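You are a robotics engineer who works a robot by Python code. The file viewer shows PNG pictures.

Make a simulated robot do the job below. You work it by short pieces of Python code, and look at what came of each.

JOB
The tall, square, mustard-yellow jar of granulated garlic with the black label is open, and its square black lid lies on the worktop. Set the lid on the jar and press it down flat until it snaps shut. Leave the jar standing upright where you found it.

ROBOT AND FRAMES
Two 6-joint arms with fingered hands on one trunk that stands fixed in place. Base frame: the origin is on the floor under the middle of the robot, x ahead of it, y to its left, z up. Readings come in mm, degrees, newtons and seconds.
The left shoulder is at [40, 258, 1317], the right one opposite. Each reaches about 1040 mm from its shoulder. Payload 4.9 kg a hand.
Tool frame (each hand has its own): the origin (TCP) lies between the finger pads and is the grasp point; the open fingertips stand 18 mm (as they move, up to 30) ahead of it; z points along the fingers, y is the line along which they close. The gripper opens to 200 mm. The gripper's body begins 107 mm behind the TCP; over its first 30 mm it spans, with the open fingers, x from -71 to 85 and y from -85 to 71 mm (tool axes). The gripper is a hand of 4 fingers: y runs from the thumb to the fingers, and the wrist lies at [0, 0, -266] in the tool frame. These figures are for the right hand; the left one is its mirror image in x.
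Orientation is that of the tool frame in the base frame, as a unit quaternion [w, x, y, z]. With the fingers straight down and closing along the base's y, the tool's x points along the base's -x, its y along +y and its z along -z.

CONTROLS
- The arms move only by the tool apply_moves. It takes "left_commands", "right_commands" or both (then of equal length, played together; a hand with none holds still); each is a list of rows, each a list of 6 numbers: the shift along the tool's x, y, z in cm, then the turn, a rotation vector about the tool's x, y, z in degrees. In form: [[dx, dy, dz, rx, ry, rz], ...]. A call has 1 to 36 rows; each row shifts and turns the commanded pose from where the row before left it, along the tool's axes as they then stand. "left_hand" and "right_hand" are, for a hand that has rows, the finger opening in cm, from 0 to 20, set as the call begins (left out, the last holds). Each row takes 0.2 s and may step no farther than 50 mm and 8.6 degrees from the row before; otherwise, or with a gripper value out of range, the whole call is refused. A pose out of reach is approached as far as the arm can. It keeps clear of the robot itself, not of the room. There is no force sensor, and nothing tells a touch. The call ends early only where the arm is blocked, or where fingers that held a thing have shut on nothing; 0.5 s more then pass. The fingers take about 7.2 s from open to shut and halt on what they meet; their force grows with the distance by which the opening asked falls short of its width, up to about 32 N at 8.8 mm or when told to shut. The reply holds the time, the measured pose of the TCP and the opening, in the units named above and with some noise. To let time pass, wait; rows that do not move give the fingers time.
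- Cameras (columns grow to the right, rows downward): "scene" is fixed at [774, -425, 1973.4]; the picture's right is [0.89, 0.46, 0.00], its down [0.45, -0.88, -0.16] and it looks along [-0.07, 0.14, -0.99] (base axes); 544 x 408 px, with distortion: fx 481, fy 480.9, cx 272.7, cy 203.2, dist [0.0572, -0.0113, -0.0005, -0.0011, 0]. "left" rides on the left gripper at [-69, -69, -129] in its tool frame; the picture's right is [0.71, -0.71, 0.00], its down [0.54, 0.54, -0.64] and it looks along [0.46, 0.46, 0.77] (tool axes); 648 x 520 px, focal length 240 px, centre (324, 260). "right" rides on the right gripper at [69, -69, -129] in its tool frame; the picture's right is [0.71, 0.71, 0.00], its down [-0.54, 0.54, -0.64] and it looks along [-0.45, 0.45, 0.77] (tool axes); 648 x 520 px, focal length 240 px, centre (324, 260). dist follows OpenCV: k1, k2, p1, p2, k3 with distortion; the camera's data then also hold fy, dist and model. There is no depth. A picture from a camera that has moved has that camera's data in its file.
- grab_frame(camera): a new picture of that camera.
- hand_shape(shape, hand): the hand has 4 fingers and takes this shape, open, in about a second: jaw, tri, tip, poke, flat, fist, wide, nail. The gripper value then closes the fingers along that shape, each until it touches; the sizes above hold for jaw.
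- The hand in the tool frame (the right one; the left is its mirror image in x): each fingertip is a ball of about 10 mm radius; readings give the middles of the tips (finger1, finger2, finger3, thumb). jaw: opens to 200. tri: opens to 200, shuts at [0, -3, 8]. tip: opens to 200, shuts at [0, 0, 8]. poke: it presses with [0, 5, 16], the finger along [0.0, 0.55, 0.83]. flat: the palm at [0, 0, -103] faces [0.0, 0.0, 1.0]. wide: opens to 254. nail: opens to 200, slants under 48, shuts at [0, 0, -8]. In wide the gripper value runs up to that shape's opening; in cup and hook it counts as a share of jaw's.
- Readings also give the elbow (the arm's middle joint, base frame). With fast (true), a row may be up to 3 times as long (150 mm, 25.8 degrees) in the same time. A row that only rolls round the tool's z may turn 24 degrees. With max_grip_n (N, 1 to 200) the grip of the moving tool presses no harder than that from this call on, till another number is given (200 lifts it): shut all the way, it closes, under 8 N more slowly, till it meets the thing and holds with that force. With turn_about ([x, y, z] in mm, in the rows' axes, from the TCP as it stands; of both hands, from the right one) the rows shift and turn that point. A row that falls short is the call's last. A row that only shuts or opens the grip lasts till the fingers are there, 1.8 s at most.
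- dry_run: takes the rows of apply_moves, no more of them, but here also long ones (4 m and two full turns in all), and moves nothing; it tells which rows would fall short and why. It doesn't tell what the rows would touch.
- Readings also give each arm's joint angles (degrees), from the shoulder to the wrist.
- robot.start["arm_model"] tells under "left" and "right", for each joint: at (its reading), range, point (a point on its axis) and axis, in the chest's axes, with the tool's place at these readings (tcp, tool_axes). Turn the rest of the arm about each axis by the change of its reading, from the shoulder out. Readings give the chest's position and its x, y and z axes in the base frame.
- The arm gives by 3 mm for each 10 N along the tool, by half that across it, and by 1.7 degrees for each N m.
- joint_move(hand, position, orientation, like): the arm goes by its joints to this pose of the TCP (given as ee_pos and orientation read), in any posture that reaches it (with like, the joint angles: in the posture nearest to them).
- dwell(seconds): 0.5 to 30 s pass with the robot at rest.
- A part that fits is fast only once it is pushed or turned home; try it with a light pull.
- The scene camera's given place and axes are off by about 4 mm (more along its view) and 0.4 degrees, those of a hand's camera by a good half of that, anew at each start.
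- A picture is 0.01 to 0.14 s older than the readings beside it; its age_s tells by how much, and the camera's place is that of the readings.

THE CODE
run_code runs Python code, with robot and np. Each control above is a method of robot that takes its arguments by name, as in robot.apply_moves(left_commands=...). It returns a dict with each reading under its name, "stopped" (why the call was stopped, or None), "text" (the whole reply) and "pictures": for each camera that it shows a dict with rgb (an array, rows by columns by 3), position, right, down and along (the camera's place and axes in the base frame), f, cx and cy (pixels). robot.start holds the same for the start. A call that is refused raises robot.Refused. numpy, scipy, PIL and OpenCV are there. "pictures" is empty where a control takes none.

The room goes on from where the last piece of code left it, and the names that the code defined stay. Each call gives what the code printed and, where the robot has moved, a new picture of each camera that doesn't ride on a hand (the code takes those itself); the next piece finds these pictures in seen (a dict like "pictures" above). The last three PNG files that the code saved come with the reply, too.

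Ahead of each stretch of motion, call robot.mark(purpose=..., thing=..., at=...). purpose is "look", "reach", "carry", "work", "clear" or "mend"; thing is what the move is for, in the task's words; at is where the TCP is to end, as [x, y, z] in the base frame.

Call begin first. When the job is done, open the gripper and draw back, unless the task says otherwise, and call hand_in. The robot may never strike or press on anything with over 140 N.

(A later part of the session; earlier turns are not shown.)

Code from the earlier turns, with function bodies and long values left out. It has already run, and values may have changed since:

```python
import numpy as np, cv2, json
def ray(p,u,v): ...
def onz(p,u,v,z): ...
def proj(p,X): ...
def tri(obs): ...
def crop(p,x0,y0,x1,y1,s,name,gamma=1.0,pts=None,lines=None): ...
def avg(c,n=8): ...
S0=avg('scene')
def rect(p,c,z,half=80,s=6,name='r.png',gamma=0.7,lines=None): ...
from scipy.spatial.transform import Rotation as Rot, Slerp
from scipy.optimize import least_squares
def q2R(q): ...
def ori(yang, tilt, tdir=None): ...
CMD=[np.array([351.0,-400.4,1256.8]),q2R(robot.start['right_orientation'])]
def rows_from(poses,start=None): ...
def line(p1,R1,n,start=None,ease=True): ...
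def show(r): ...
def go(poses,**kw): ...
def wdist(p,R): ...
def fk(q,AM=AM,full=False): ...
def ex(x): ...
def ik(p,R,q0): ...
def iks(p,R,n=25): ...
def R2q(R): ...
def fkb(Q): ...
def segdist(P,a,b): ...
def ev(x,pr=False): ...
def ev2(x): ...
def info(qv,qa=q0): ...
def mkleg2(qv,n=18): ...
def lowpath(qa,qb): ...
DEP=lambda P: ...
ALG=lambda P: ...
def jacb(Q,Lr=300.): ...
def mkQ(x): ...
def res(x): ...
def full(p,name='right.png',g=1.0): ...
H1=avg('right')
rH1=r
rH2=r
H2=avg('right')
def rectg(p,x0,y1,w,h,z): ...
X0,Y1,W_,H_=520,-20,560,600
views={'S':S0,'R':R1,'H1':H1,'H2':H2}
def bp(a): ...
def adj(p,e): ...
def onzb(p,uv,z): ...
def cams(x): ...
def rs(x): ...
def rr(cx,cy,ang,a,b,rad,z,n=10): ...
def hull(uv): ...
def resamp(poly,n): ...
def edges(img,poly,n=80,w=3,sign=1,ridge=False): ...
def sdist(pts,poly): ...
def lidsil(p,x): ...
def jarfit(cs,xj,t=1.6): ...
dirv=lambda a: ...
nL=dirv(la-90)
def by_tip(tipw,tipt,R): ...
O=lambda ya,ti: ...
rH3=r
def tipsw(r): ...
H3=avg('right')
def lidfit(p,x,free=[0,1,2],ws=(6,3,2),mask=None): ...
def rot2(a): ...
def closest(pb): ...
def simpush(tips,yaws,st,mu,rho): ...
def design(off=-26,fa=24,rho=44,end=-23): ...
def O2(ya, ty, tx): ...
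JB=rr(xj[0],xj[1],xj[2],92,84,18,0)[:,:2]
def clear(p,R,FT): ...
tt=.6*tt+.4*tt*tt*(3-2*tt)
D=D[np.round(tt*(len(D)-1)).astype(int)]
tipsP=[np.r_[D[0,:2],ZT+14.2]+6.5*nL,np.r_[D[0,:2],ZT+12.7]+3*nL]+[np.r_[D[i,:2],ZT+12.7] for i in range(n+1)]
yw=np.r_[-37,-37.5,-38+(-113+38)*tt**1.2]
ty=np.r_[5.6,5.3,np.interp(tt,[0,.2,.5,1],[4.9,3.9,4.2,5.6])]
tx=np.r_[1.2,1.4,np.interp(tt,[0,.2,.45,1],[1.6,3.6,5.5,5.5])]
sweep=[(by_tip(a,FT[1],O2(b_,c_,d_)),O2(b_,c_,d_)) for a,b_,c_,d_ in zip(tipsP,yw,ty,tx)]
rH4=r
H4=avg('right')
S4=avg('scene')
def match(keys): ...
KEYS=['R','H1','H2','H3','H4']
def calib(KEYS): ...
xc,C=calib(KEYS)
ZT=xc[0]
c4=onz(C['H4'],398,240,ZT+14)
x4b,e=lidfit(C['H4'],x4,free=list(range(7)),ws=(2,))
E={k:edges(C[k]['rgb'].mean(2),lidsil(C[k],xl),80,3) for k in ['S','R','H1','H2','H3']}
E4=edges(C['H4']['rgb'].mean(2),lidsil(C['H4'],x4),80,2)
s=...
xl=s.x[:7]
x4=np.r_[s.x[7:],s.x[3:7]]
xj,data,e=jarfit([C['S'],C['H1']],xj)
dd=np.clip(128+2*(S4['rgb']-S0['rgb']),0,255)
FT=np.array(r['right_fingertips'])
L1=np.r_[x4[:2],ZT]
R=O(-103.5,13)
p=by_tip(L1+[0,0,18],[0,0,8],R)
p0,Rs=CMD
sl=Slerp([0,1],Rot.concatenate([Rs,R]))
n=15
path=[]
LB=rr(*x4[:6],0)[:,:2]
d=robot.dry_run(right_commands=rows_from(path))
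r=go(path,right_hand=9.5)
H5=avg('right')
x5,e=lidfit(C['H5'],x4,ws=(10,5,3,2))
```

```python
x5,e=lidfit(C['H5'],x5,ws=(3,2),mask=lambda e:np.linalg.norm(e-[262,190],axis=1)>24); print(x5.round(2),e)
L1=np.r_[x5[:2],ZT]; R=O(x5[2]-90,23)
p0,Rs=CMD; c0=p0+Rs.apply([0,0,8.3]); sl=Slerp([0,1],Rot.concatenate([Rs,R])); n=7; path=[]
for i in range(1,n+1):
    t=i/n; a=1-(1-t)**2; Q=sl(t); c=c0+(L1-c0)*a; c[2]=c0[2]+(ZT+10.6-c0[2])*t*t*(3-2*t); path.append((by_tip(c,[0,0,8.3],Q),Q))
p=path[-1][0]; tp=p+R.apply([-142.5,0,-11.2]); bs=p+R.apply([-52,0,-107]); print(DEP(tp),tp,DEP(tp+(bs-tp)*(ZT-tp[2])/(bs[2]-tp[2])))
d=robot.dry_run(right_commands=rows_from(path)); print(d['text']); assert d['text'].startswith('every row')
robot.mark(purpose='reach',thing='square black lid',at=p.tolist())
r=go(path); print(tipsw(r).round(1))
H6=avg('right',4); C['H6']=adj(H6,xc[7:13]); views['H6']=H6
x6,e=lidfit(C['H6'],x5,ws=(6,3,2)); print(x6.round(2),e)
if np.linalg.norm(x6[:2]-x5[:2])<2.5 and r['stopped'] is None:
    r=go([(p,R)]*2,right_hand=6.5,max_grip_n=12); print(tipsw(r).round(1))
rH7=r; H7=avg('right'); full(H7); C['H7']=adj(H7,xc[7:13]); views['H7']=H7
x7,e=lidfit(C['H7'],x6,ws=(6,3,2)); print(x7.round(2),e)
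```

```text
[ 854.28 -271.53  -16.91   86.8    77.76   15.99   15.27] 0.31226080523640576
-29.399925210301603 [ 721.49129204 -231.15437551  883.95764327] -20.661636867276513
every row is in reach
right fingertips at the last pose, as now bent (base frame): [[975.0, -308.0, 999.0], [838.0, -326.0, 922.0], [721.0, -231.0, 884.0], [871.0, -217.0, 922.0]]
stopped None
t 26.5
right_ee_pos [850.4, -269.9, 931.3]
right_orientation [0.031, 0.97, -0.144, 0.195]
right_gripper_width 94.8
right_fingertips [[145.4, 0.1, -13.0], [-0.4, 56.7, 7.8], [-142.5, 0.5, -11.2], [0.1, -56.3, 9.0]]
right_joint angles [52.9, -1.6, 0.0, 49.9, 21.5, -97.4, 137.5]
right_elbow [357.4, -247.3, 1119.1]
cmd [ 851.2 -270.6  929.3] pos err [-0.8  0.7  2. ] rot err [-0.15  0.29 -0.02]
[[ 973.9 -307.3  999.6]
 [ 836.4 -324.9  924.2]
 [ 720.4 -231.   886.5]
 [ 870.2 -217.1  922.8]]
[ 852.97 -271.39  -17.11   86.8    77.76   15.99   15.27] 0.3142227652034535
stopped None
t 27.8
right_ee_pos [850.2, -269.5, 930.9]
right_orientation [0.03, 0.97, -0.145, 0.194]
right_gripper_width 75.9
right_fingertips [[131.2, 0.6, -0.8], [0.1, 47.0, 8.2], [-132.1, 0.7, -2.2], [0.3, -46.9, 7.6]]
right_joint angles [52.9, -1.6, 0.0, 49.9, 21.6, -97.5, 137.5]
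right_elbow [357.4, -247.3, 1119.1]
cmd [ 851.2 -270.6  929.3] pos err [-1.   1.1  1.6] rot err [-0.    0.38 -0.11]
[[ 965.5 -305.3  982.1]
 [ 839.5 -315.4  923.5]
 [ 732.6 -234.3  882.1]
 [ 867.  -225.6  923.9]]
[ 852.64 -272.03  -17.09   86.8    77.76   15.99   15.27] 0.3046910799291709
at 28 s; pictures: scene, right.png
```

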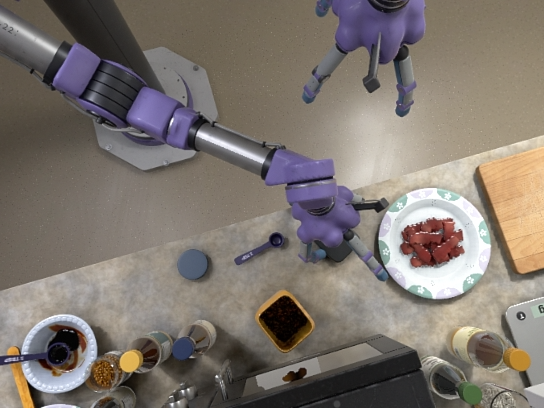

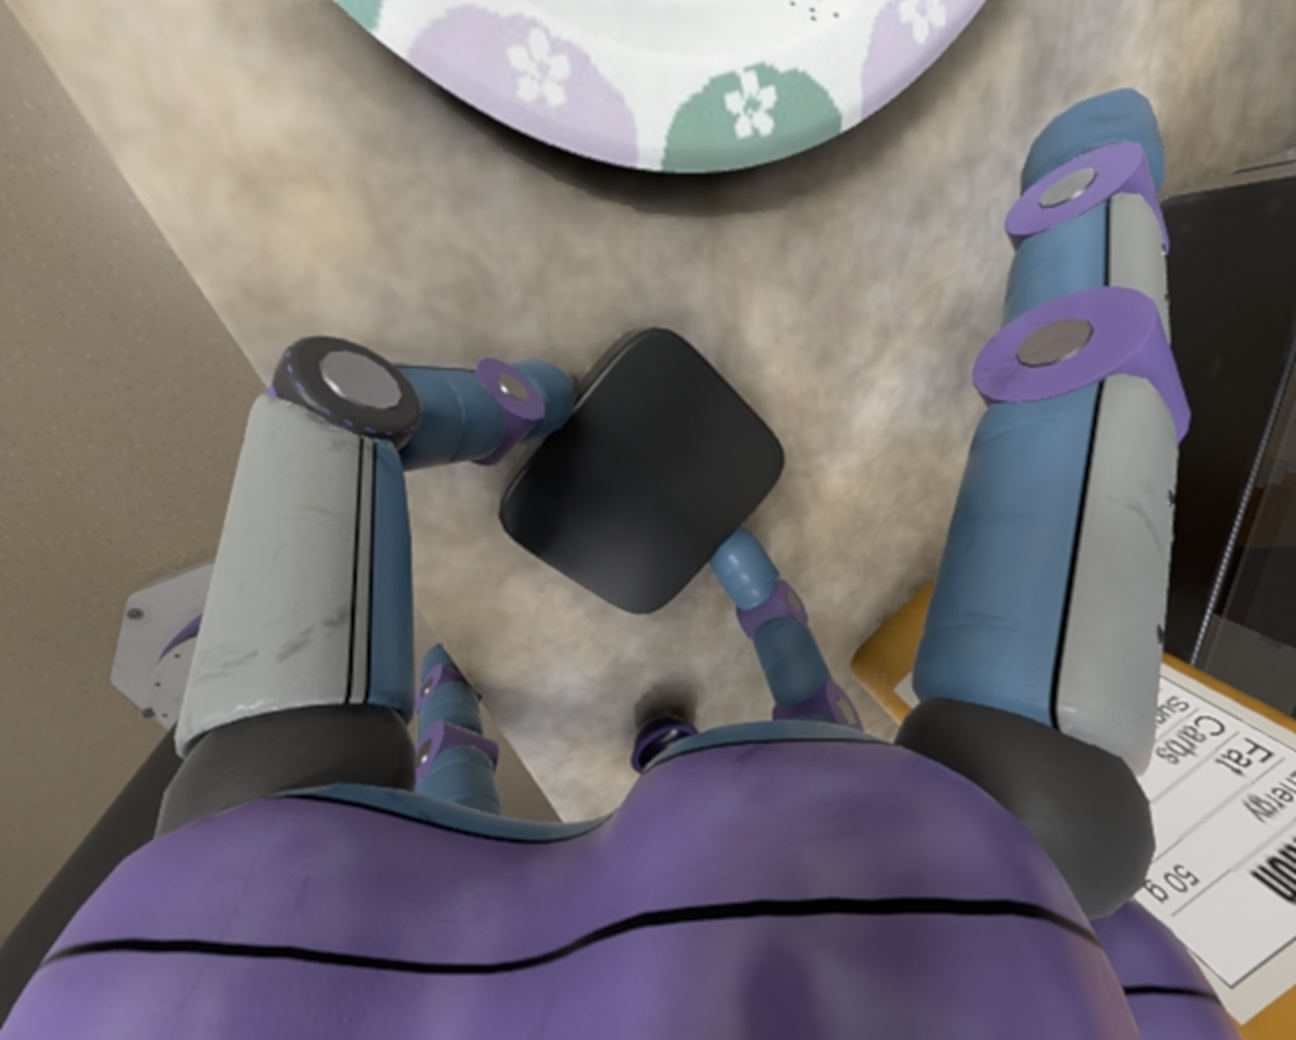

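```python
p0,Rs=CMD; c0=p0+Rs.apply([0,0,8.]); RJ=O(xj[2]-90,23)
B=np.array([c0,[838,-255,1090],[838,-290,1215],[xj[0],xj[1],1165]]); sl=Slerp([0,1],Rot.concatenate([Rs,RJ]))
bez=lambda t:(1-t)**3*B[0]+3*(1-t)**2*t*B[1]+3*(1-t)*t*t*B[2]+t**3*B[3]
tt=np.r_[.012,.035,.07,.115,.17,.235,.31,.39,.47,.55,.62,.68,.72]
path=[(by_tip(bez(t),[0,0,8],sl(t)),sl(t)) for t in tt]
for (p,R),t in zip(path,tt):
    Kn=p+R.apply([[0,47,8],[0,85,-45],[0,60,-110],[146,0,-13]]); print(bez(t).round(0),sdist(Kn[:,:2],JB).round(0),Kn[:,2].round(0),round(wdist(p,R)))
d=robot.dry_run(right_commands=rows_from(path)); print(d['text']); assert d['text'].startswith('every row')
robot.mark(purpose='carry',thing='square black lid',at=by_tip([xj[0],xj[1],1125],[0,0,8],RJ).tolist())
r=go(path); rH8=r; print(tipsw(r).round(1))
H8=avg('right'); S8=avg('scene'); full(H8); C['H8']=adj(H8,xc[7:13]); views['H8']=H8
```

```text
[ 854. -271.  928.] [109.  75. 107. 173.] [ 928.  977. 1037. 1004.] 724
[ 853. -270.  939.] [110.  76. 109. 173.] [ 939.  988. 1048. 1016.] 721
[ 851. -269.  957.] [111.  78. 110. 173.] [ 957. 1005. 1065. 1033.] 717
[ 849. -268.  978.] [111.  79. 112. 172.] [ 978. 1027. 1087. 1054.] 713
[ 847. -268. 1003.] [111.  79. 113. 170.] [1003. 1052. 1112. 1080.] 708
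[ 845. -270. 1032.] [109.  78. 112. 167.] [1032. 1080. 1140. 1108.] 705
[ 843. -274. 1062.] [105.  74. 109. 161.] [1062. 1111. 1171. 1138.] 702
[ 841. -281. 1091.] [ 97.  68. 102. 153.] [1091. 1140. 1200. 1167.] 700
[ 839. -292. 1117.] [ 86.  58.  93. 142.] [1117. 1165. 1225. 1193.] 700
[ 837. -307. 1138.] [ 71.  45.  81. 128.] [1138. 1187. 1247. 1215.] 701
[ 836. -323. 1153.] [ 55.  31.  67. 115.] [1153. 1202. 1262. 1230.] 702
[ 834. -339. 1164.] [ 39.  19.  54. 102.] [1164. 1212. 1272. 1240.] 703
[ 833. -352. 1169.] [27. 11. 45. 93.] [1169. 1218. 1277. 1245.] 704
every row is in reach
right fingertips at the last pose, as now bent (base frame): [[943.0, -393.0, 1228.0], [817.0, -395.0, 1169.0], [717.0, -306.0, 1126.0], [851.0, -307.0, 1169.0]]
stopped None
t 30.9
right_ee_pos [831.8, -349.5, 1176.6]
right_orientation [0.037, 0.963, -0.182, 0.193]
right_gripper_width 75.9
right_fingertips [[114.6, 0.1, 6.8], [0.1, 47.0, 8.2], [-115.2, -0.3, 6.9], [0.3, -46.9, 7.6]]
right_joint angles [68.3, 5.1, 0.0, 58.4, 43.8, -132.6, 153.5]
right_elbow [394.8, -290.8, 1209.2]
cmd [ 830.6 -350.4 1176.1] pos err [1.2 0.9 0.5] rot err [ 0.06  0.32 -0.19]
[[ 932.7 -389.1 1214.5]
 [ 817.7 -394.4 1169.1]
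 [ 735.4 -311.4 1125.8]
 [ 851.9 -307.  1169.7]]
at 31 s; pictures: scene, right.png
```

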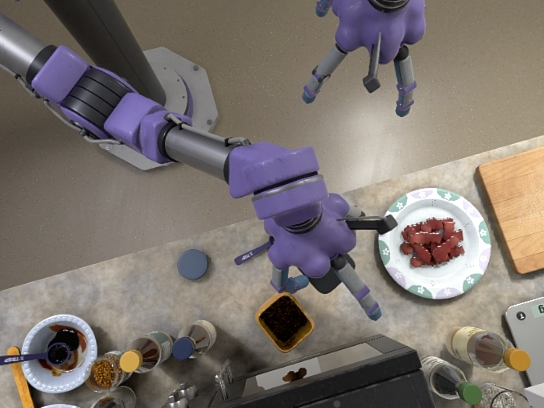

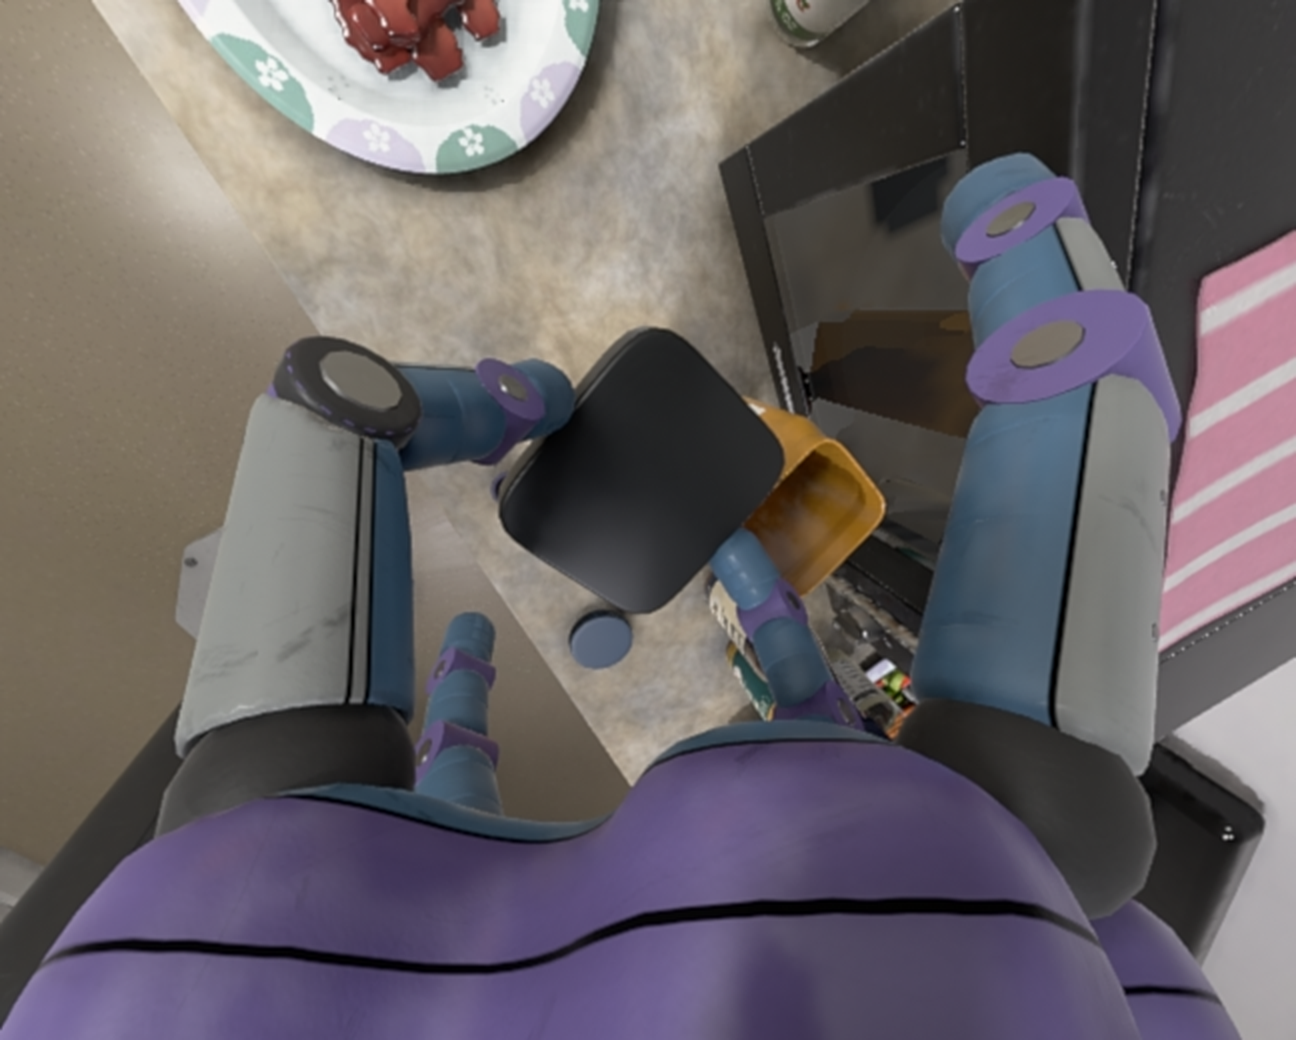

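```python
print(robot.dry_run(right_commands=[[0]*6])['text'])
xc,C=calib(['R','H1','H2','H3','H4','H5','H7','H8']); ZT=xc[0]
print('lid moved in hand:',np.abs(H8['rgb'][170:300,260:385]-H7['rgb'][170:300,260:385]).mean())
x7,e=lidfit(C['H7'],x7,ws=(3,2),mask=lambda e:(np.linalg.norm(e-[272,203],axis=1)>22)&(np.linalg.norm(e-[368,278],axis=1)>16)); print('x7',x7.round(2),e)
m8=lambda e:(e[:,0]>392)&(e[:,1]<292)|((e[:,0]>404)&(e[:,1]<298))
C['H8']['mask']=m8
xj1,data,e=jarfit([C['S'],C['H1']],xj); print(xj1.round(2),e)
xj,data,e=jarfit([C['S'],C['H1'],C['H8']],xj1); print(xj.round(2),e)
crop(C['H8'],350,185,460,315,8,'a.png',0.8,lines=[proj(C['H8'],rr(*xj))],pts=np.r_[data[4][2],data[5][2]])
X,e=tri([(C['S'],416,350),(C['H1'],441,279)]); print(X,e,DEP(X))
print(tri([(C['S'],407.5,346),(C['H1'],423.5,260),(C['H8'],479,4)]))
for z in [1176,1180,1184]: print(z,DEP(onz(C['S'],340,372.3,z)),DEP(onz(C['H8'],541,40,z)),'|',DEP(onz(C['S'],380,381.5,z)),DEP(onz(C['H8'],574,50,z)))
crop(C['H8'],440,0,648,200,5,'b.png',0.45)
crop(S8,240,240,400,370,7,'c.png',0.7)
```

```text
every row is in reach
right fingertips at the last pose, as now bent (base frame): [[932.0, -389.0, 1216.0], [817.0, -395.0, 1169.0], [734.0, -313.0, 1126.0], [851.0, -307.0, 1169.0]]
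{'R': 140, 'H1': 148, 'H2': 102, 'H3': 45, 'H4': 1, 'H5': 12, 'H7': 8, 'H8': 80}
[909.63  -0.56  -1.6    2.82   0.15   0.24  -0.03  -0.63  -1.22  -1.29
  -0.05   0.07   0.05]
[[-0.05  0.25  0.13 -0.06  0.02 -0.05]
 [-0.22 -0.43 -0.37  0.01  0.01 -0.01]
 [ 0.24 -0.25  0.26  0.01 -0.01  0.02]
 [-0.82  0.12  0.27 -0.01 -0.09  0.05]
 [ 0.02 -0.   -0.    0.    0.   -0.  ]
 [ 0.28  0.03  0.24  0.02  0.02 -0.02]
 [-0.01 -0.08 -0.36  0.03  0.04 -0.03]
 [ 0.18  0.22 -0.32 -0.01 -0.    0.06]]
[1.86 2.25 1.9  2.17 0.1  0.12 0.12 0.57 1.06 1.6  0.06 0.08 0.1 ]
lid moved in hand: 9.721546
x7 [ 853.6  -272.39  -16.87   86.8    77.76   15.99   15.27] 0.416347250830313
[ 825.25 -471.58  -22.9    81.32   73.14   16.62 1116.27] 0.14936689162245362
[ 825.26 -471.58  -22.9    81.24   72.9    16.3  1116.04] 0.16067458587057573
[1023.97868088 -410.23774382 1176.27387114] [0.754725276301899, 0.7547252763014993] 308.35571164919054
(array([1022.72342766, -409.64043048, 1135.5101392 ]), [0.2832160418975881, 0.6567116392913485, 0.4574098661981316])
1176 308.0756051327487 310.44170795661 | 338.0017016429768 338.31786204249016
1180 307.2588548918671 305.15355016203046 | 337.0343555362378 332.27377928621274
1184 306.44210465098536 299.8653923674508 | 336.0670094294988 326.22969652993515
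at 31 s; pictures: scene, a.png, b.png, c.png
```

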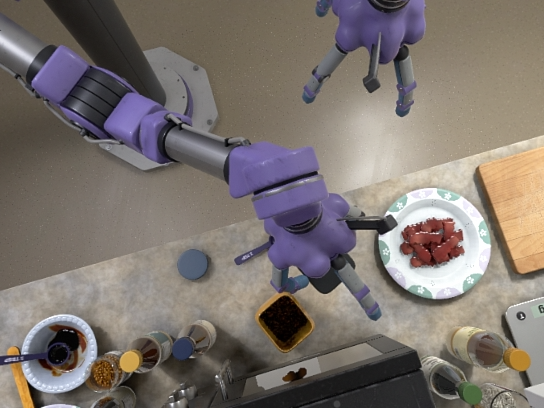

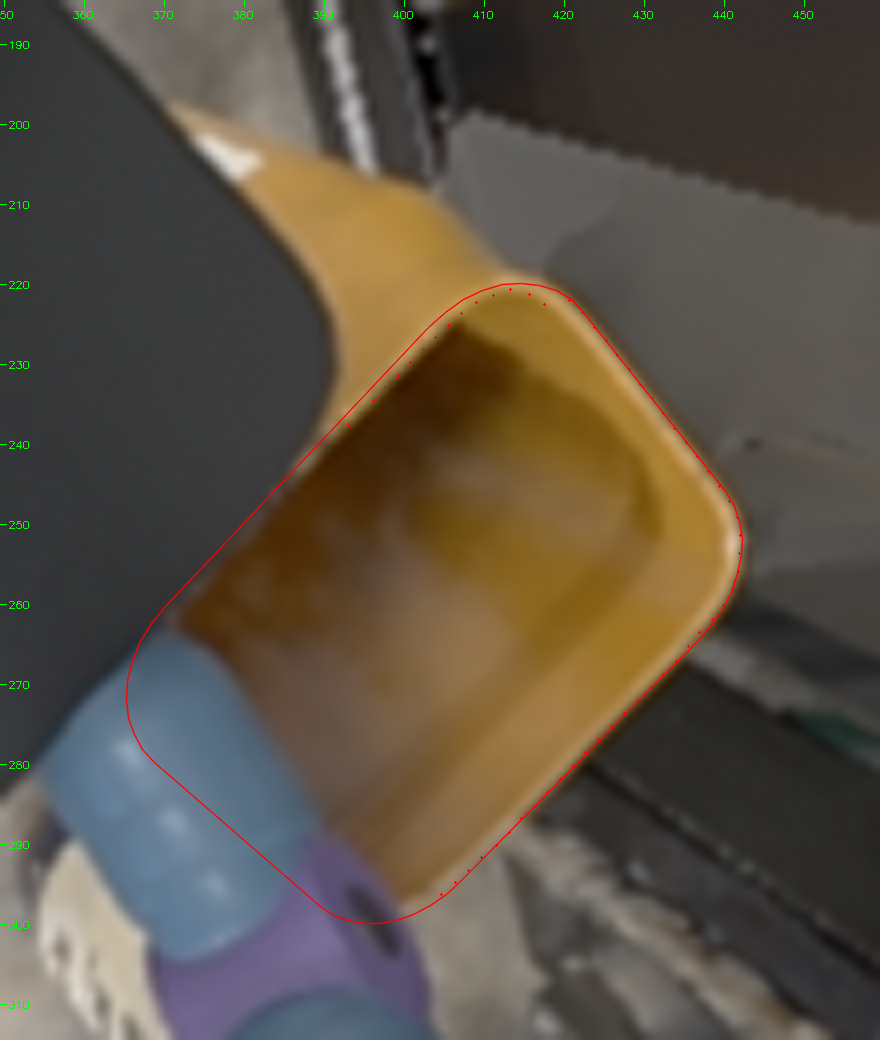

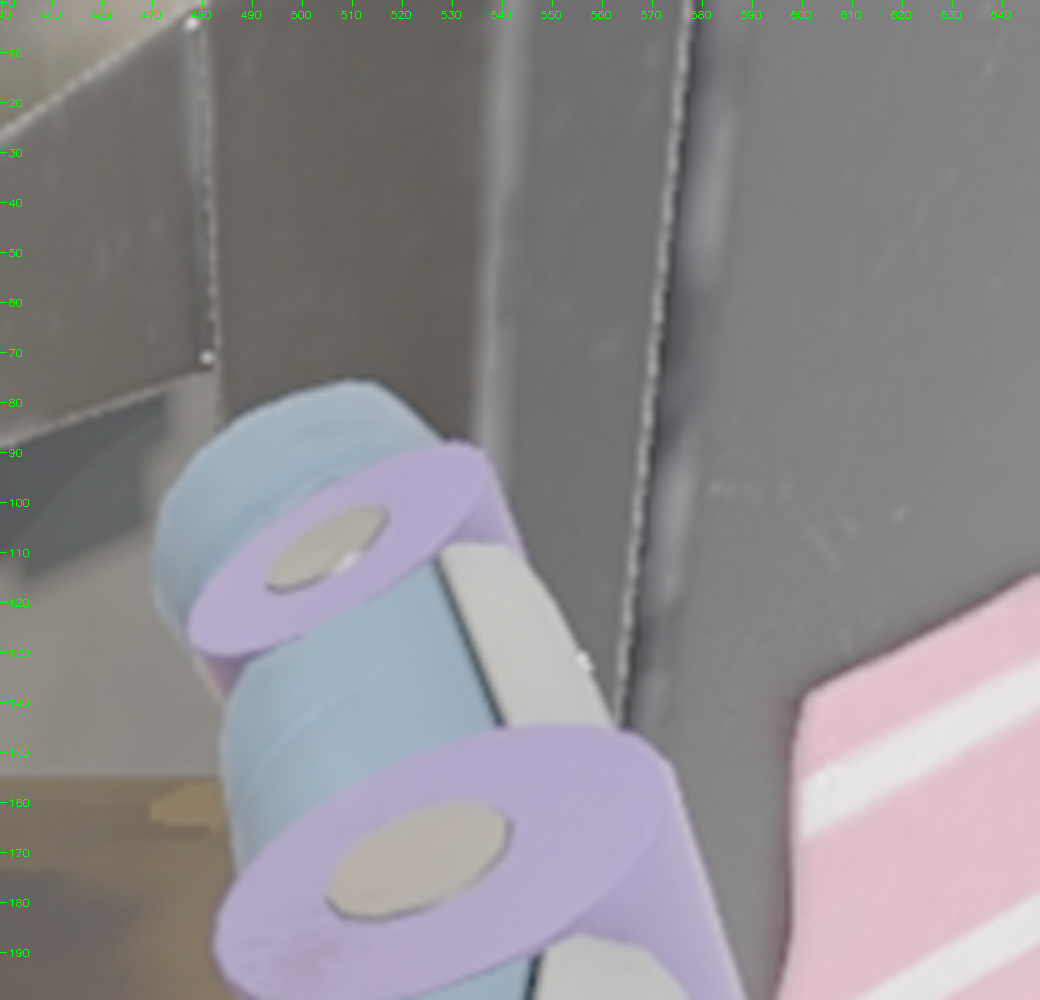

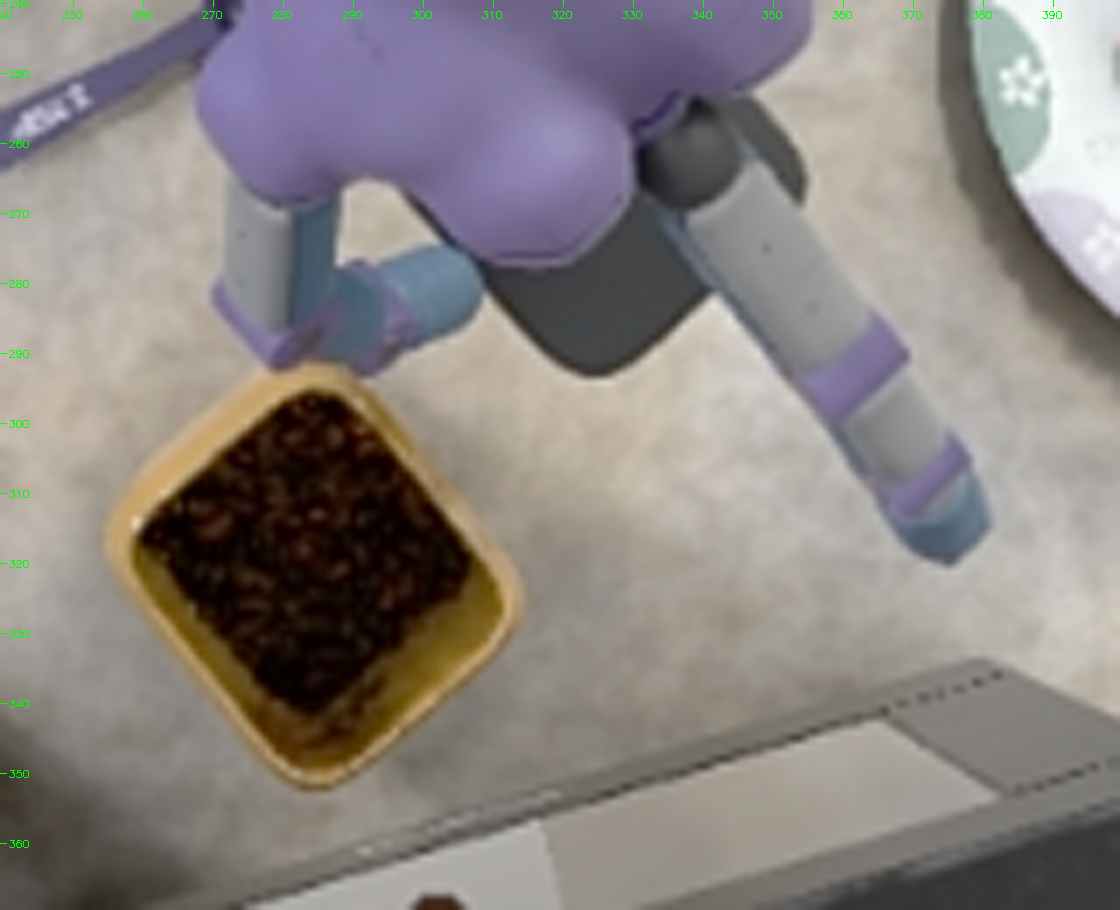

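```python
def T4(p,R): T=np.eye(4); T[:3,:3]=R.as_matrix() if isinstance(R,Rot) else R; T[:3,3]=p; return T
camT=lambda c:T4(c['position'],np.c_[c['right'],c['down'],c['along']])
toolT=lambda r:T4(r['right_ee_pos'],q2R(r['right_orientation']))
inv=np.linalg.inv
LM=np.r_[rr(0,0,0,*xl[3:6],0),rr(0,0,0,*xl[3:6],xl[6]-1.5),rr(0,0,0,xl[3]-3,xl[4]-3,xl[5]-1.5,xl[6])]
app=lambda T,P:P@T[:3,:3].T+T[:3,3]
Tc_l=inv(camT(C['H7']))@T4([x7[0],x7[1],ZT],Rot.from_euler('z',x7[2],degrees=True))
for rr_,h in [(rH1,H1),(rH2,H2),(rH3,H3),(rH4,H4),(rH7,H7),(rH8,H8)]:
    T=inv(toolT(rr_))@camT(adj(h,xc[7:13])); print(T[:3,3].round(2),np.degrees(Rot.from_matrix(T[:3,:3]).as_rotvec()).round(2))
Tt_c=inv(toolT(rH7))@camT(adj(H7,xc[7:13])); Tt_l=Tt_c@Tc_l
print('lid in tool',Tt_l[:3,3].round(2),'ball in lid',app(inv(Tt_l),np.array(r['right_fingertips'])[[1,3]]).round(1))
JT=T4([xj[0],xj[1],xj[6]],Rot.from_euler('z',xj[2],degrees=True))
def rel(T): A=inv(JT)@T; return np.r_[A[:3,3],np.degrees(Rot.from_matrix(A[:3,:3]).as_rotvec())].round(2)
sil=lambda c,T:hull(proj(c,app(T,LM)))
for k in ['H7','H8']:
    T=camT(C[k])@Tc_l; e_,st=edges(C[k]['rgb'].mean(2),sil(C[k],T),24,3); print(k,sdist(e_,sil(C[k],T)).round(1))
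cs=adj(S8,xc[1:7]); crop(cs,290,240,370,310,11,'c.png',0.7,lines=[sil(cs,camT(C['H8'])@Tc_l)])
def lidpose(dx,dy,dz,pitch=0,yaw=0,roll=0):
    # tool pose that has the level lid's foot centre at (dx,dy,dz) of the rim; pitch leans the hand further about the pinch
    T=JT@T4([dx,dy,dz],Rot.from_euler('zx',[yaw,roll],degrees=True))@inv(Tt_l); R=Rot.from_matrix(T[:3,:3]); c=T[:3,3]+R.apply([0,0,8])
    R2=R*Rot.from_euler('y',pitch,degrees=True); return by_tip(c,[0,0,8],R2),R2
def mw(p,R,tip):
    t=p+R.apply(tip); return np.hypot(max(308-DEP(t),0),max(t[2]-1177.5,0))-10
p,R=lidpose(-6,8,20); print(p,R.apply([0,0,1]),mw(p,R,[110,0,8]),mw(p,R,[146,0,-13]))
for pi in [0,4,8,10,12,14]: print(pi,[round(mw(*lidpose(0,0,dz,pi),[114.6,0,6.8]),1) for dz in (2,-2,-5,-9)],round(mw(*lidpose(-10,12,0,pi),[114.6,0,6.8]),1))
path=line(p,R,9); 
for i,(a,Q) in enumerate(path): a[2]+=6*np.sin(np.pi*(i+1)/9)
d=robot.dry_run(right_commands=rows_from(path)); print(d['text']); assert d['text'].startswith('every row') and min(mw(a,Q,[110,0,8]) for a,Q in path)>5
r=go(path,right_hand=4.5); rH9=r; print(tipsw(r).round(1))
H9=avg('right'); S9=avg('scene'); full(H9); C['H9']=adj(H9,xc[7:13]); views['H9']=H9
```

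```text
[  70.    -68.36 -130.71] [-37.89 -15.52  43.12]
[  69.46  -70.44 -130.46] [-38.03 -15.62  43.16]
[  69.7   -70.13 -129.77] [-37.96 -15.55  43.1 ]
[  70.93  -69.48 -127.89] [-37.96 -15.73  43.02]
[  69.9   -69.45 -128.2 ] [-37.93 -15.51  43.18]
[  69.8   -70.   -129.68] [-37.93 -15.51  43.02]
lid in tool [-4.73  1.91 21.39] ball in lid [[ -0.7 -45.1  14.1]
 [ -0.6  48.8  14.6]]
H7 [ 0.3 -2.5 -2.4  1.8  0.6 -0.2  0.9 -0.1  0.4  0.5  0.3 -0.3  0.2  0.3
  0.5  0.5  0.3  0.2  0.5  1.2  1.   0.7  0.3  0.7]
H8 [ 0.   0.4 -2.3  0.4  0.6 -0.2  1.   0.1  0.5  0.6  0.3 -0.2 -0.  -0.6
  0.6  0.5  0.2  0.2  1.7  1.3  1.3  0.8  0.2  1. ]
[ 820.04354935 -458.56387713 1157.58901714] [ 0.35391825 -0.15235418 -0.92278387] 7.2695229955927445 38.340807191755175
0 [np.float64(-10.0), np.float64(-10.0), np.float64(-10.0), np.float64(-10.0)] 0.2
4 [np.float64(-2.8), np.float64(-6.8), np.float64(-9.8), np.float64(-10.0)] 4.3
8 [np.float64(4.5), np.float64(0.6), np.float64(-2.2), np.float64(-5.7)] 10.9
10 [np.float64(8.2), np.float64(4.4), np.float64(1.6), np.float64(-1.8)] 14.5
12 [np.float64(12.0), np.float64(8.2), np.float64(5.5), np.float64(2.1)] 18.2
14 [np.float64(15.8), np.float64(12.1), np.float64(9.4), np.float64(6.0)] 22.0
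every row is in reach
right fingertips at the last pose, as now bent (base frame): [[920.0, -500.0, 1197.0], [805.0, -503.0, 1151.0], [725.0, -418.0, 1108.0], [842.0, -416.0, 1150.0]]
stopped None
t 33.1
right_ee_pos [822.1, -459.5, 1158.1]
right_orientation [0.04, 0.961, -0.193, 0.192]
right_gripper_width 75.9
right_fingertips [[114.6, 0.1, 6.8], [1.4, 47.2, 7.7], [-115.2, -0.3, 6.9], [0.3, -46.9, 7.6]]
right_joint angles [67.3, 15.0, 0.0, 56.3, 47.2, -127.6, 146.1]
right_elbow [388.3, -355.1, 1207.1]
cmd [ 820.  -458.6 1157.6] pos err [ 2.1 -0.9  0.5] rot err [-0.02  0.05  0.26]
[[ 922.1 -501.4 1195.9]
 [ 807.8 -504.7 1151.7]
 [ 726.5 -419.3 1107.4]
 [ 843.2 -417.5 1151.1]]
at 33 s; pictures: scene, c.png, right.png
```

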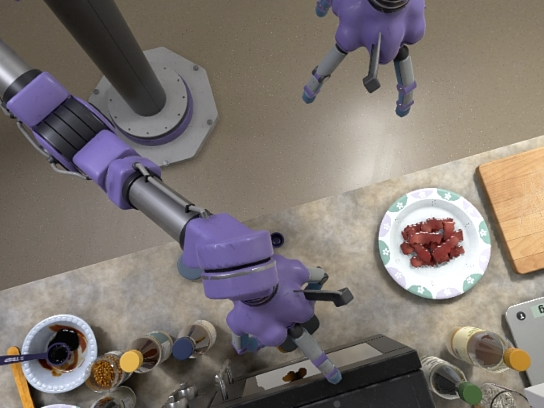

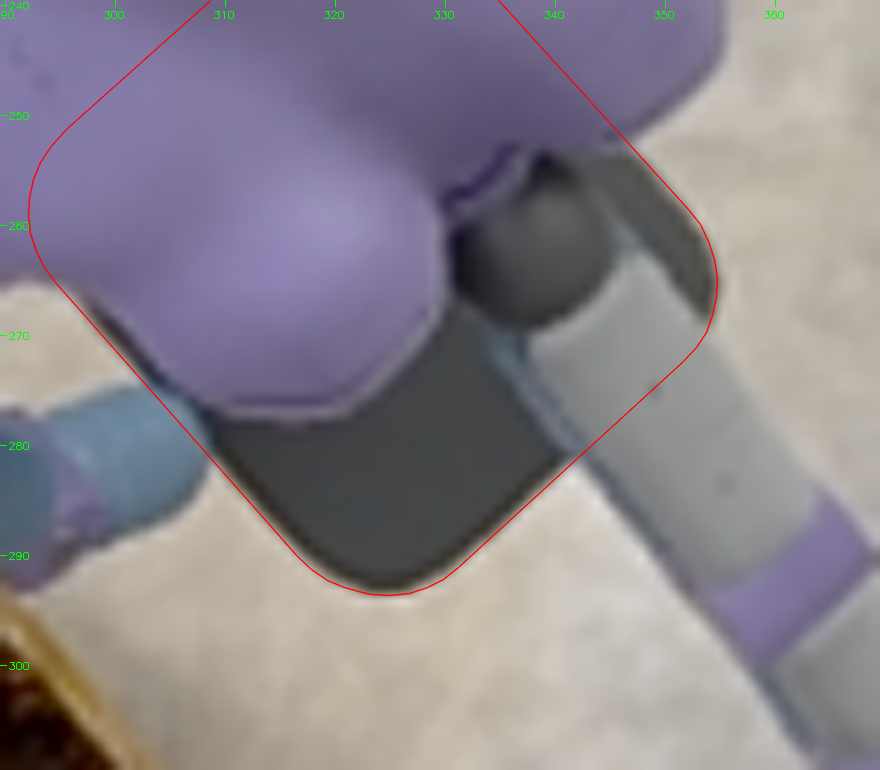

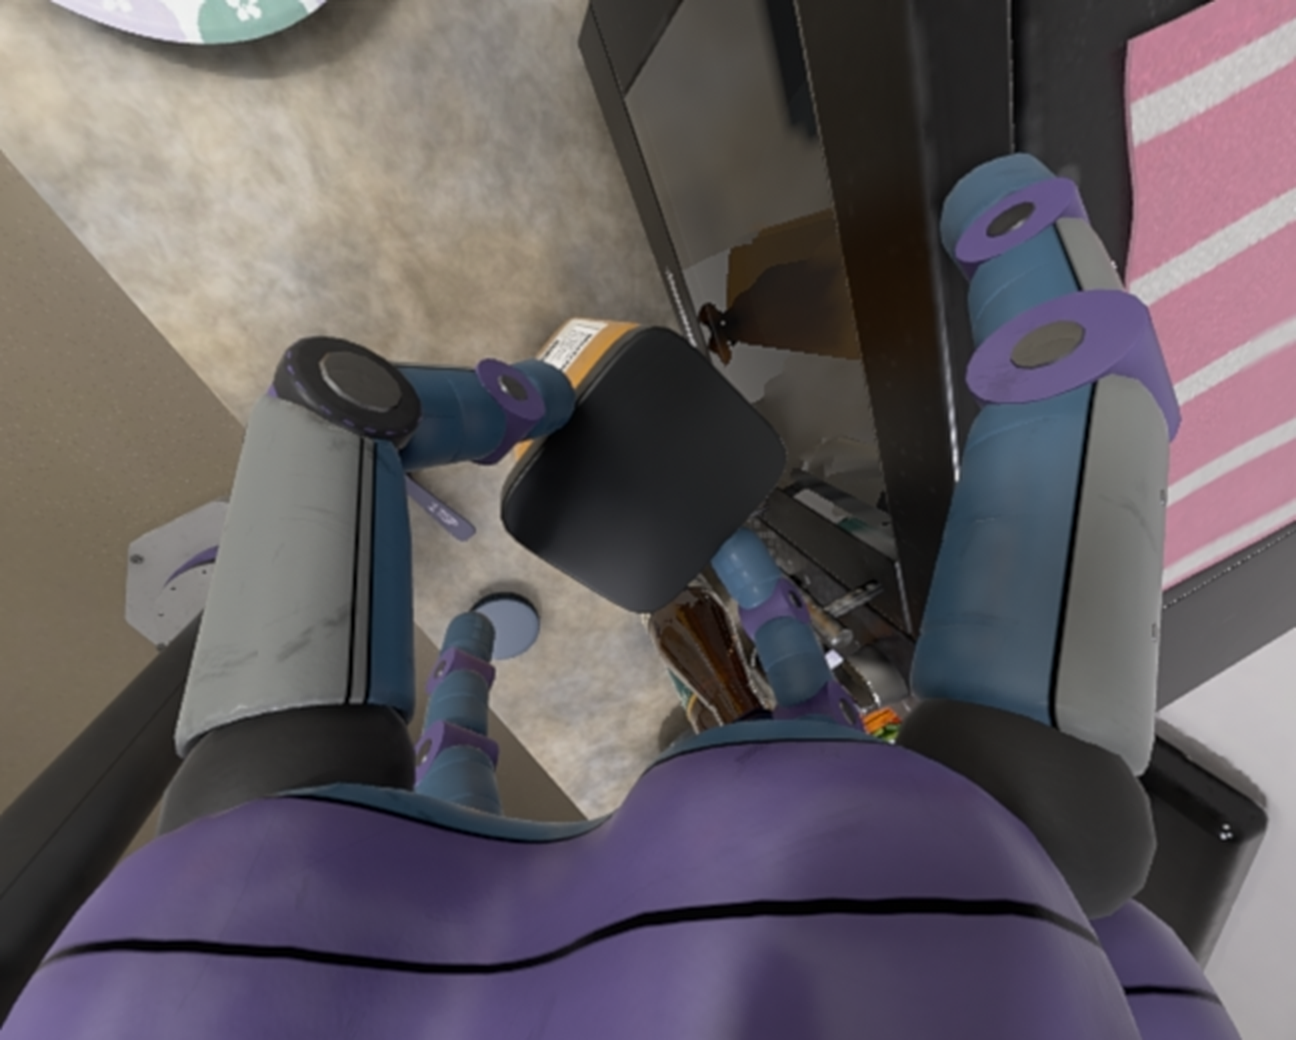

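```python
for i in range(3): print(robot.grab_frame(camera='right')['pictures']['right']['position'])
print('cam in cmd',(inv(T4(*CMD))@camT(H9))[:3,3].round(2))
KEYS=['R','H1','H2','H3','H5','H7','H8','H9']
xc,C=calib(KEYS); ZT=xc[0]; C['H8']['mask']=m8
xj,data,e=jarfit([C['S'],C['H1'],C['H8']],xj); print('jar',xj.round(2),e)
JT=T4([xj[0],xj[1],xj[6]],Rot.from_euler('z',xj[2],degrees=True))
mh=lambda e:(np.linalg.norm(e-[272,203],axis=1)>24)&(np.linalg.norm(e-[366,274],axis=1)>16)
cs8=adj(S8,xc[1:7]); cs9=adj(S9,xc[1:7])
# joint fit of the lid's size with all of its views
E={k:edges(C[k]['rgb'].mean(2),lidsil(C[k],xl),60,3) for k in ['S','H1','H2','H3']}
e7,s7=edges(C['H7']['rgb'].mean(2),lidsil(C['H7'],x7),100,3); e7=e7[(s7>.5)&mh(e7)]
s=least_squares(lambda x:np.concatenate([sdist(E[k][0][E[k][1]>0],lidsil(C[k],x[:7])) for k in E]+[sdist(e7,lidsil(C['H7'],np.r_[x[7:],x[3:7]]))]),np.r_[xl,x7[:3]],loss='cauchy',f_scale=.3); print(s.x.round(2),np.median(np.abs(s.fun)))
xl=s.x[:7]; x7=np.r_[s.x[7:],s.x[3:7]]
LM=np.r_[rr(0,0,0,*xl[3:6],0),rr(0,0,0,*xl[3:6],xl[6]-1.5),rr(0,0,0,xl[3]-3,xl[4]-3,xl[5]-1.5,xl[6])]
Tc_l=inv(camT(C['H7']))@T4([x7[0],x7[1],ZT],Rot.from_euler('z',x7[2],degrees=True))
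dT=lambda v:T4(v[:3],Rot.from_rotvec(np.radians(v[3:])))
def posefit(items,T,sig,ws=(3,2)):
    v=np.zeros(6)
    for w in ws:
        dat=[]
        for c,mask in items:
            e_,st=edges(c['rgb'].mean(2),sil(c,T@dT(v)),120,w); dat.append((c,e_[(st>.6)&mask(e_)]))
        s=least_squares(lambda v:np.concatenate([sdist(e_,sil(c,T@dT(v)))/.35 for c,e_ in dat]+[v/sig]),v,loss='soft_l1'); v=s.x
    return T@dT(v),v,dat
T8,v,dat=posefit([(cs8,lambda e:((e[:,1]>281.5)&(e[:,0]>311))|((e[:,0]>348)&(e[:,1]>254)&(e[:,1]<268)))],camT(C['H8'])@Tc_l,np.array([5,5,.01,.01,.01,2])); print('scene vs hand at 8',v.round(2))
T9=camT(C['H9'])@Tc_l; print('lid rel jar (hand cam)',rel(T9))
_,v,_=posefit([(C['H9'],lambda e:mh(e)&(e[:,0]<325))],T9,np.array([2,2,2,2,2,2.])); print('in hand change',v.round(2))
crop(cs9,260,290,340,370,11,'c.png',0.6,lines=[sil(cs9,T9),proj(cs9,rr(*xj))])
crop(C['H9'],235,140,405,320,6,'a.png',0.6,lines=[sil(C['H9'],T9),proj(C['H9'],rr(*xj))])
```

```text
[ 861.2 -401.4 1304.4]
[ 861.2 -401.4 1304.4]
[ 861.2 -401.4 1304.4]
cam in cmd [  70.97  -68.4  -129.62]
{'R': 138, 'H1': 146, 'H2': 101, 'H3': 45, 'H5': 12, 'H7': 8, 'H8': 78, 'H9': 85}
[908.96  -0.17  -2.15   3.55   0.12   0.23   0.01  -0.44  -1.61  -0.75
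  -0.04   0.02   0.08]
[[ 0.05  0.27  0.16 -0.08  0.06 -0.05]
 [-0.32 -0.37 -0.32 -0.    0.02 -0.02]
 [ 0.17 -0.21  0.27  0.01  0.01  0.01]
 [-0.89  0.15  0.29 -0.02 -0.07  0.04]
 [ 0.25  0.04  0.22  0.02  0.02 -0.04]
 [-0.12 -0.02 -0.36  0.02  0.03 -0.04]
 [ 0.13  0.16 -0.31 -0.04 -0.    0.04]
 [ 0.26 -0.15 -0.05  0.1  -0.09  0.1 ]]
[2.   2.16 1.86 2.37 0.09 0.12 0.12 0.58 1.09 1.78 0.06 0.08 0.1 ]
jar [ 825.31 -471.42  -22.92   81.25   72.86   16.27 1115.56] 0.1580005804661363
[ 868.3  -322.95   43.42   86.85   77.43   15.88   15.84  853.72 -272.24
  -17.  ] 0.160513804631762
scene vs hand at 8 [-0.42  0.35 -0.    0.    0.   -0.45]
lid rel jar (hand cam) [-4.67  8.37 22.17 -0.04  0.18  0.12]
in hand change [ 0.11 -0.09 -0.11 -1.91 -0.11  0.64]
at 33 s; pictures: c.png, a.png
```

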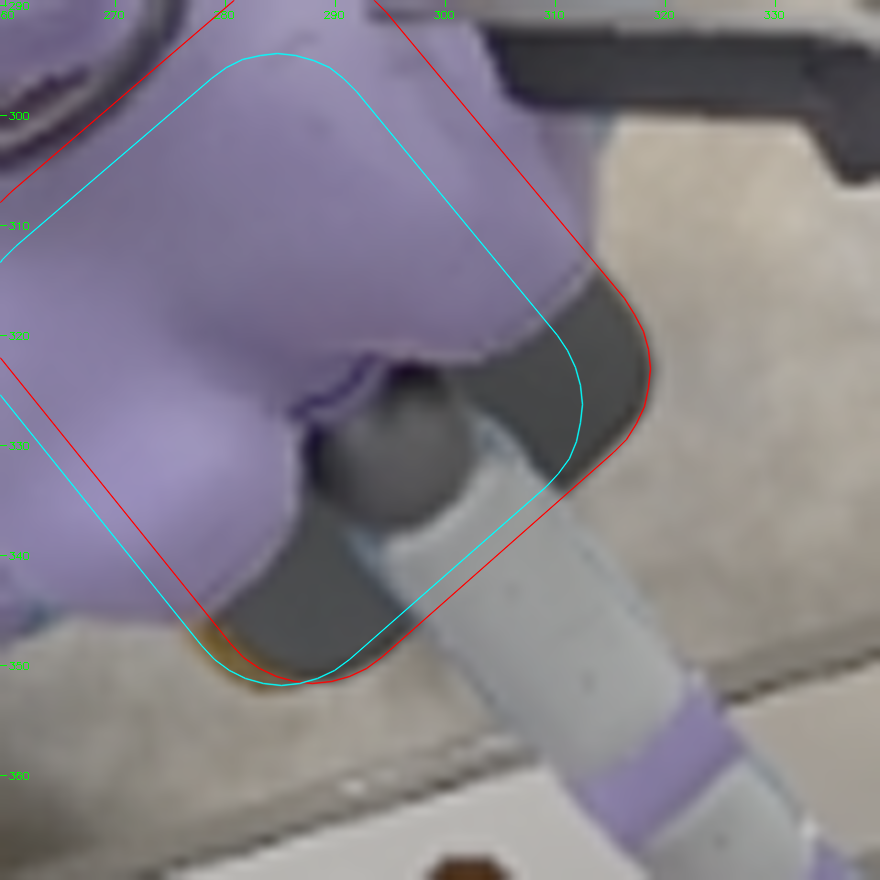

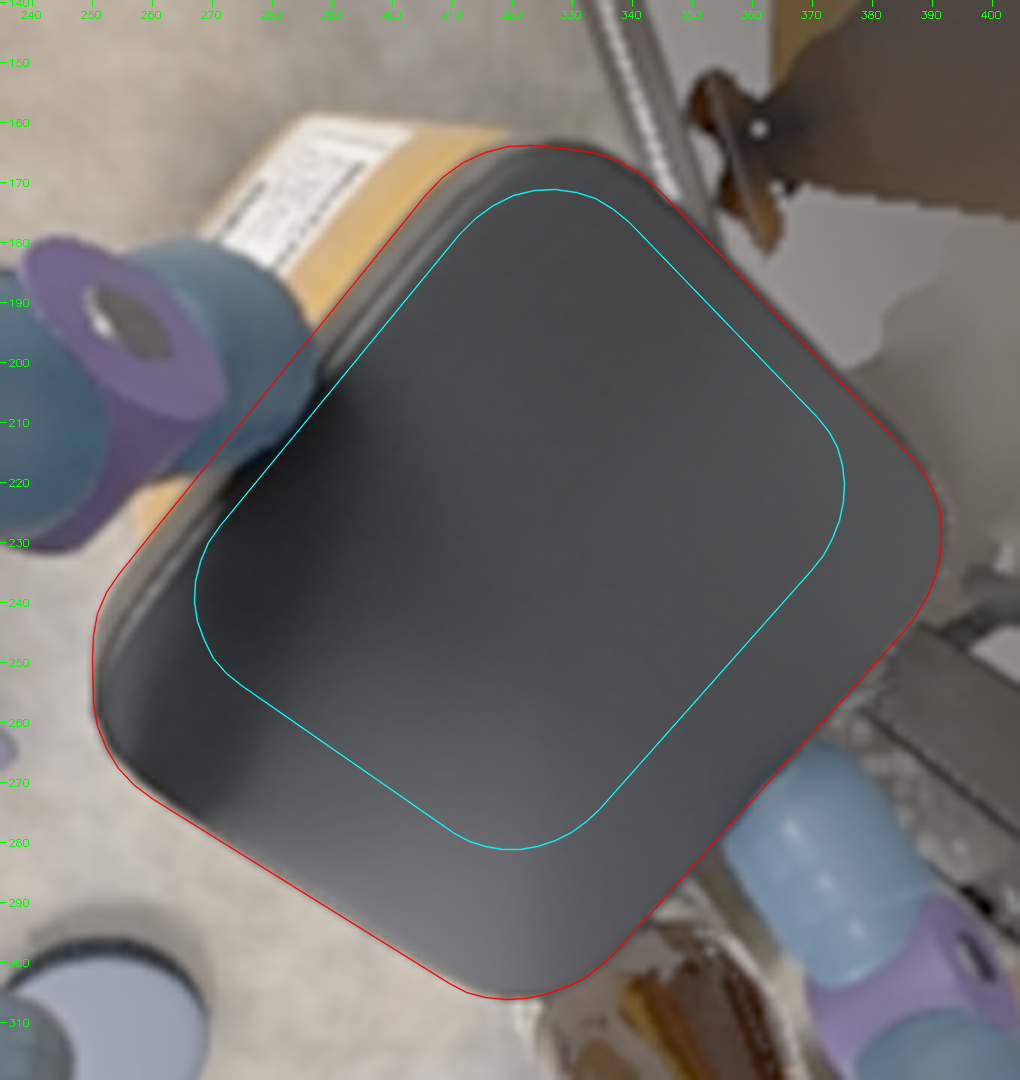

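```python
Tt_l=inv(T4(*CMD))@T9; Tt_l9=Tt_l.copy()
way=[(-4.4,7.4,21.3,1.5),(-3.9,5.6,19.6,4.3),(-3.3,3.4,17.2,7.6),(-2.7,1.5,14.6,10.5),(-2.2,0.4,12,12.4),(-2,0,9.3,13),(-0.9,0,7,13),(0.2,0,4.8,13),(1.2,0,2.7,13),(2.0,0,0.8,13),(2.4,0,-0.7,13),(2.5,0,-1.5,13)]
path=[lidpose(*w) for w in way]
print([round(mw(a,Q,[114.6,0,6.8]),1) for a,Q in path])
d=robot.dry_run(right_commands=rows_from(path)); print(d['text']); assert d['text'].startswith('every row')
robot.mark(purpose='carry',thing='square black lid',at=path[-1][0].tolist())
r=go(path,max_grip_n=8); rH10=r; print(tipsw(r).round(1))
H10=avg('right'); S10=avg('scene'); full(H10)
def register(h,key):
    views[key]=h; C[key]=adj(h,xc[7:13]); a,b_=match([key])[key]
    if len(a)<8: print('few matches',len(a)); return C[key]
    W=onzb(C['S'],a,ZT); sg=np.array([.6,.6,.6,.1,.1,.1])
    s=least_squares(lambda v:np.r_[v/sg,((W-onzb(adj(h,xc[7:13]+v),b_,ZT))[:,:2]/.45).ravel()],np.zeros(6),loss='soft_l1'); print('reg',len(a),s.x.round(2))
    C[key]=adj(h,xc[7:13]+s.x); return C[key]
c10=register(H10,'H10'); cs10=adj(S10,xc[1:7])
Tn=camT(c10)@Tc_l; print('if not pivoted',rel(Tn))
piv=lambda a:T4([-.6,0,14.5],Rot.identity())@T4([0,0,0],Rot.from_euler('y',a,degrees=True))@T4([.6,0,-14.5],Rot.identity())
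Tp=Tn@piv(13); print('if level',rel(Tp))
crop(cs10,250,280,340,370,10,'c.png',0.6,lines=[sil(cs10,Tp),proj(cs10,rr(*xj))])
crop(c10,235,140,405,320,6,'a.png',0.6,lines=[sil(c10,Tp),proj(c10,rr(*xj)),sil(c10,Tn)])
```

```text
[np.float64(10.9), np.float64(14.4), np.float64(18.0), np.float64(20.7), np.float64(21.5), np.float64(20.0), np.float64(17.5), np.float64(15.1), np.float64(12.8), np.float64(10.8), np.float64(9.2), np.float64(8.5)]
every row is in reach
right fingertips at the last pose, as now bent (base frame): [[911.0, -506.0, 1196.0], [809.0, -514.0, 1127.0], [740.0, -433.0, 1061.0], [845.0, -427.0, 1127.0]]
stopped None
t 35.7
right_ee_pos [822.7, -468.6, 1133.5]
right_orientation [0.062, 0.933, -0.19, 0.299]
right_gripper_width 76.0
right_fingertips [[114.6, 0.1, 6.8], [0.3, 47.1, 8.0], [-115.2, -0.3, 6.9], [0.3, -46.9, 7.6]]
right_joint angles [53.9, 16.7, 0.0, 73.2, 40.0, -114.0, 141.0]
right_elbow [348.9, -363.3, 1132.2]
cmd [ 821.9 -468.4 1133. ] pos err [ 0.8 -0.2  0.5] rot err [0.07 0.28 0.06]
[[ 912.1 -506.6 1194.6]
 [ 808.8 -513.9 1127.3]
 [ 740.2 -433.3 1060.9]
 [ 845.4 -427.3 1127.4]]
reg 98 [ 0.15  0.18  0.47  0.01 -0.01 -0.03]
if not pivoted [  4.93   0.21  -1.31  -0.03 -12.83  -0.21]
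if level [ 1.68  0.22 -1.81 -0.01  0.17 -0.21]
at 36 s; pictures: scene, right.png, c.png, a.png
```

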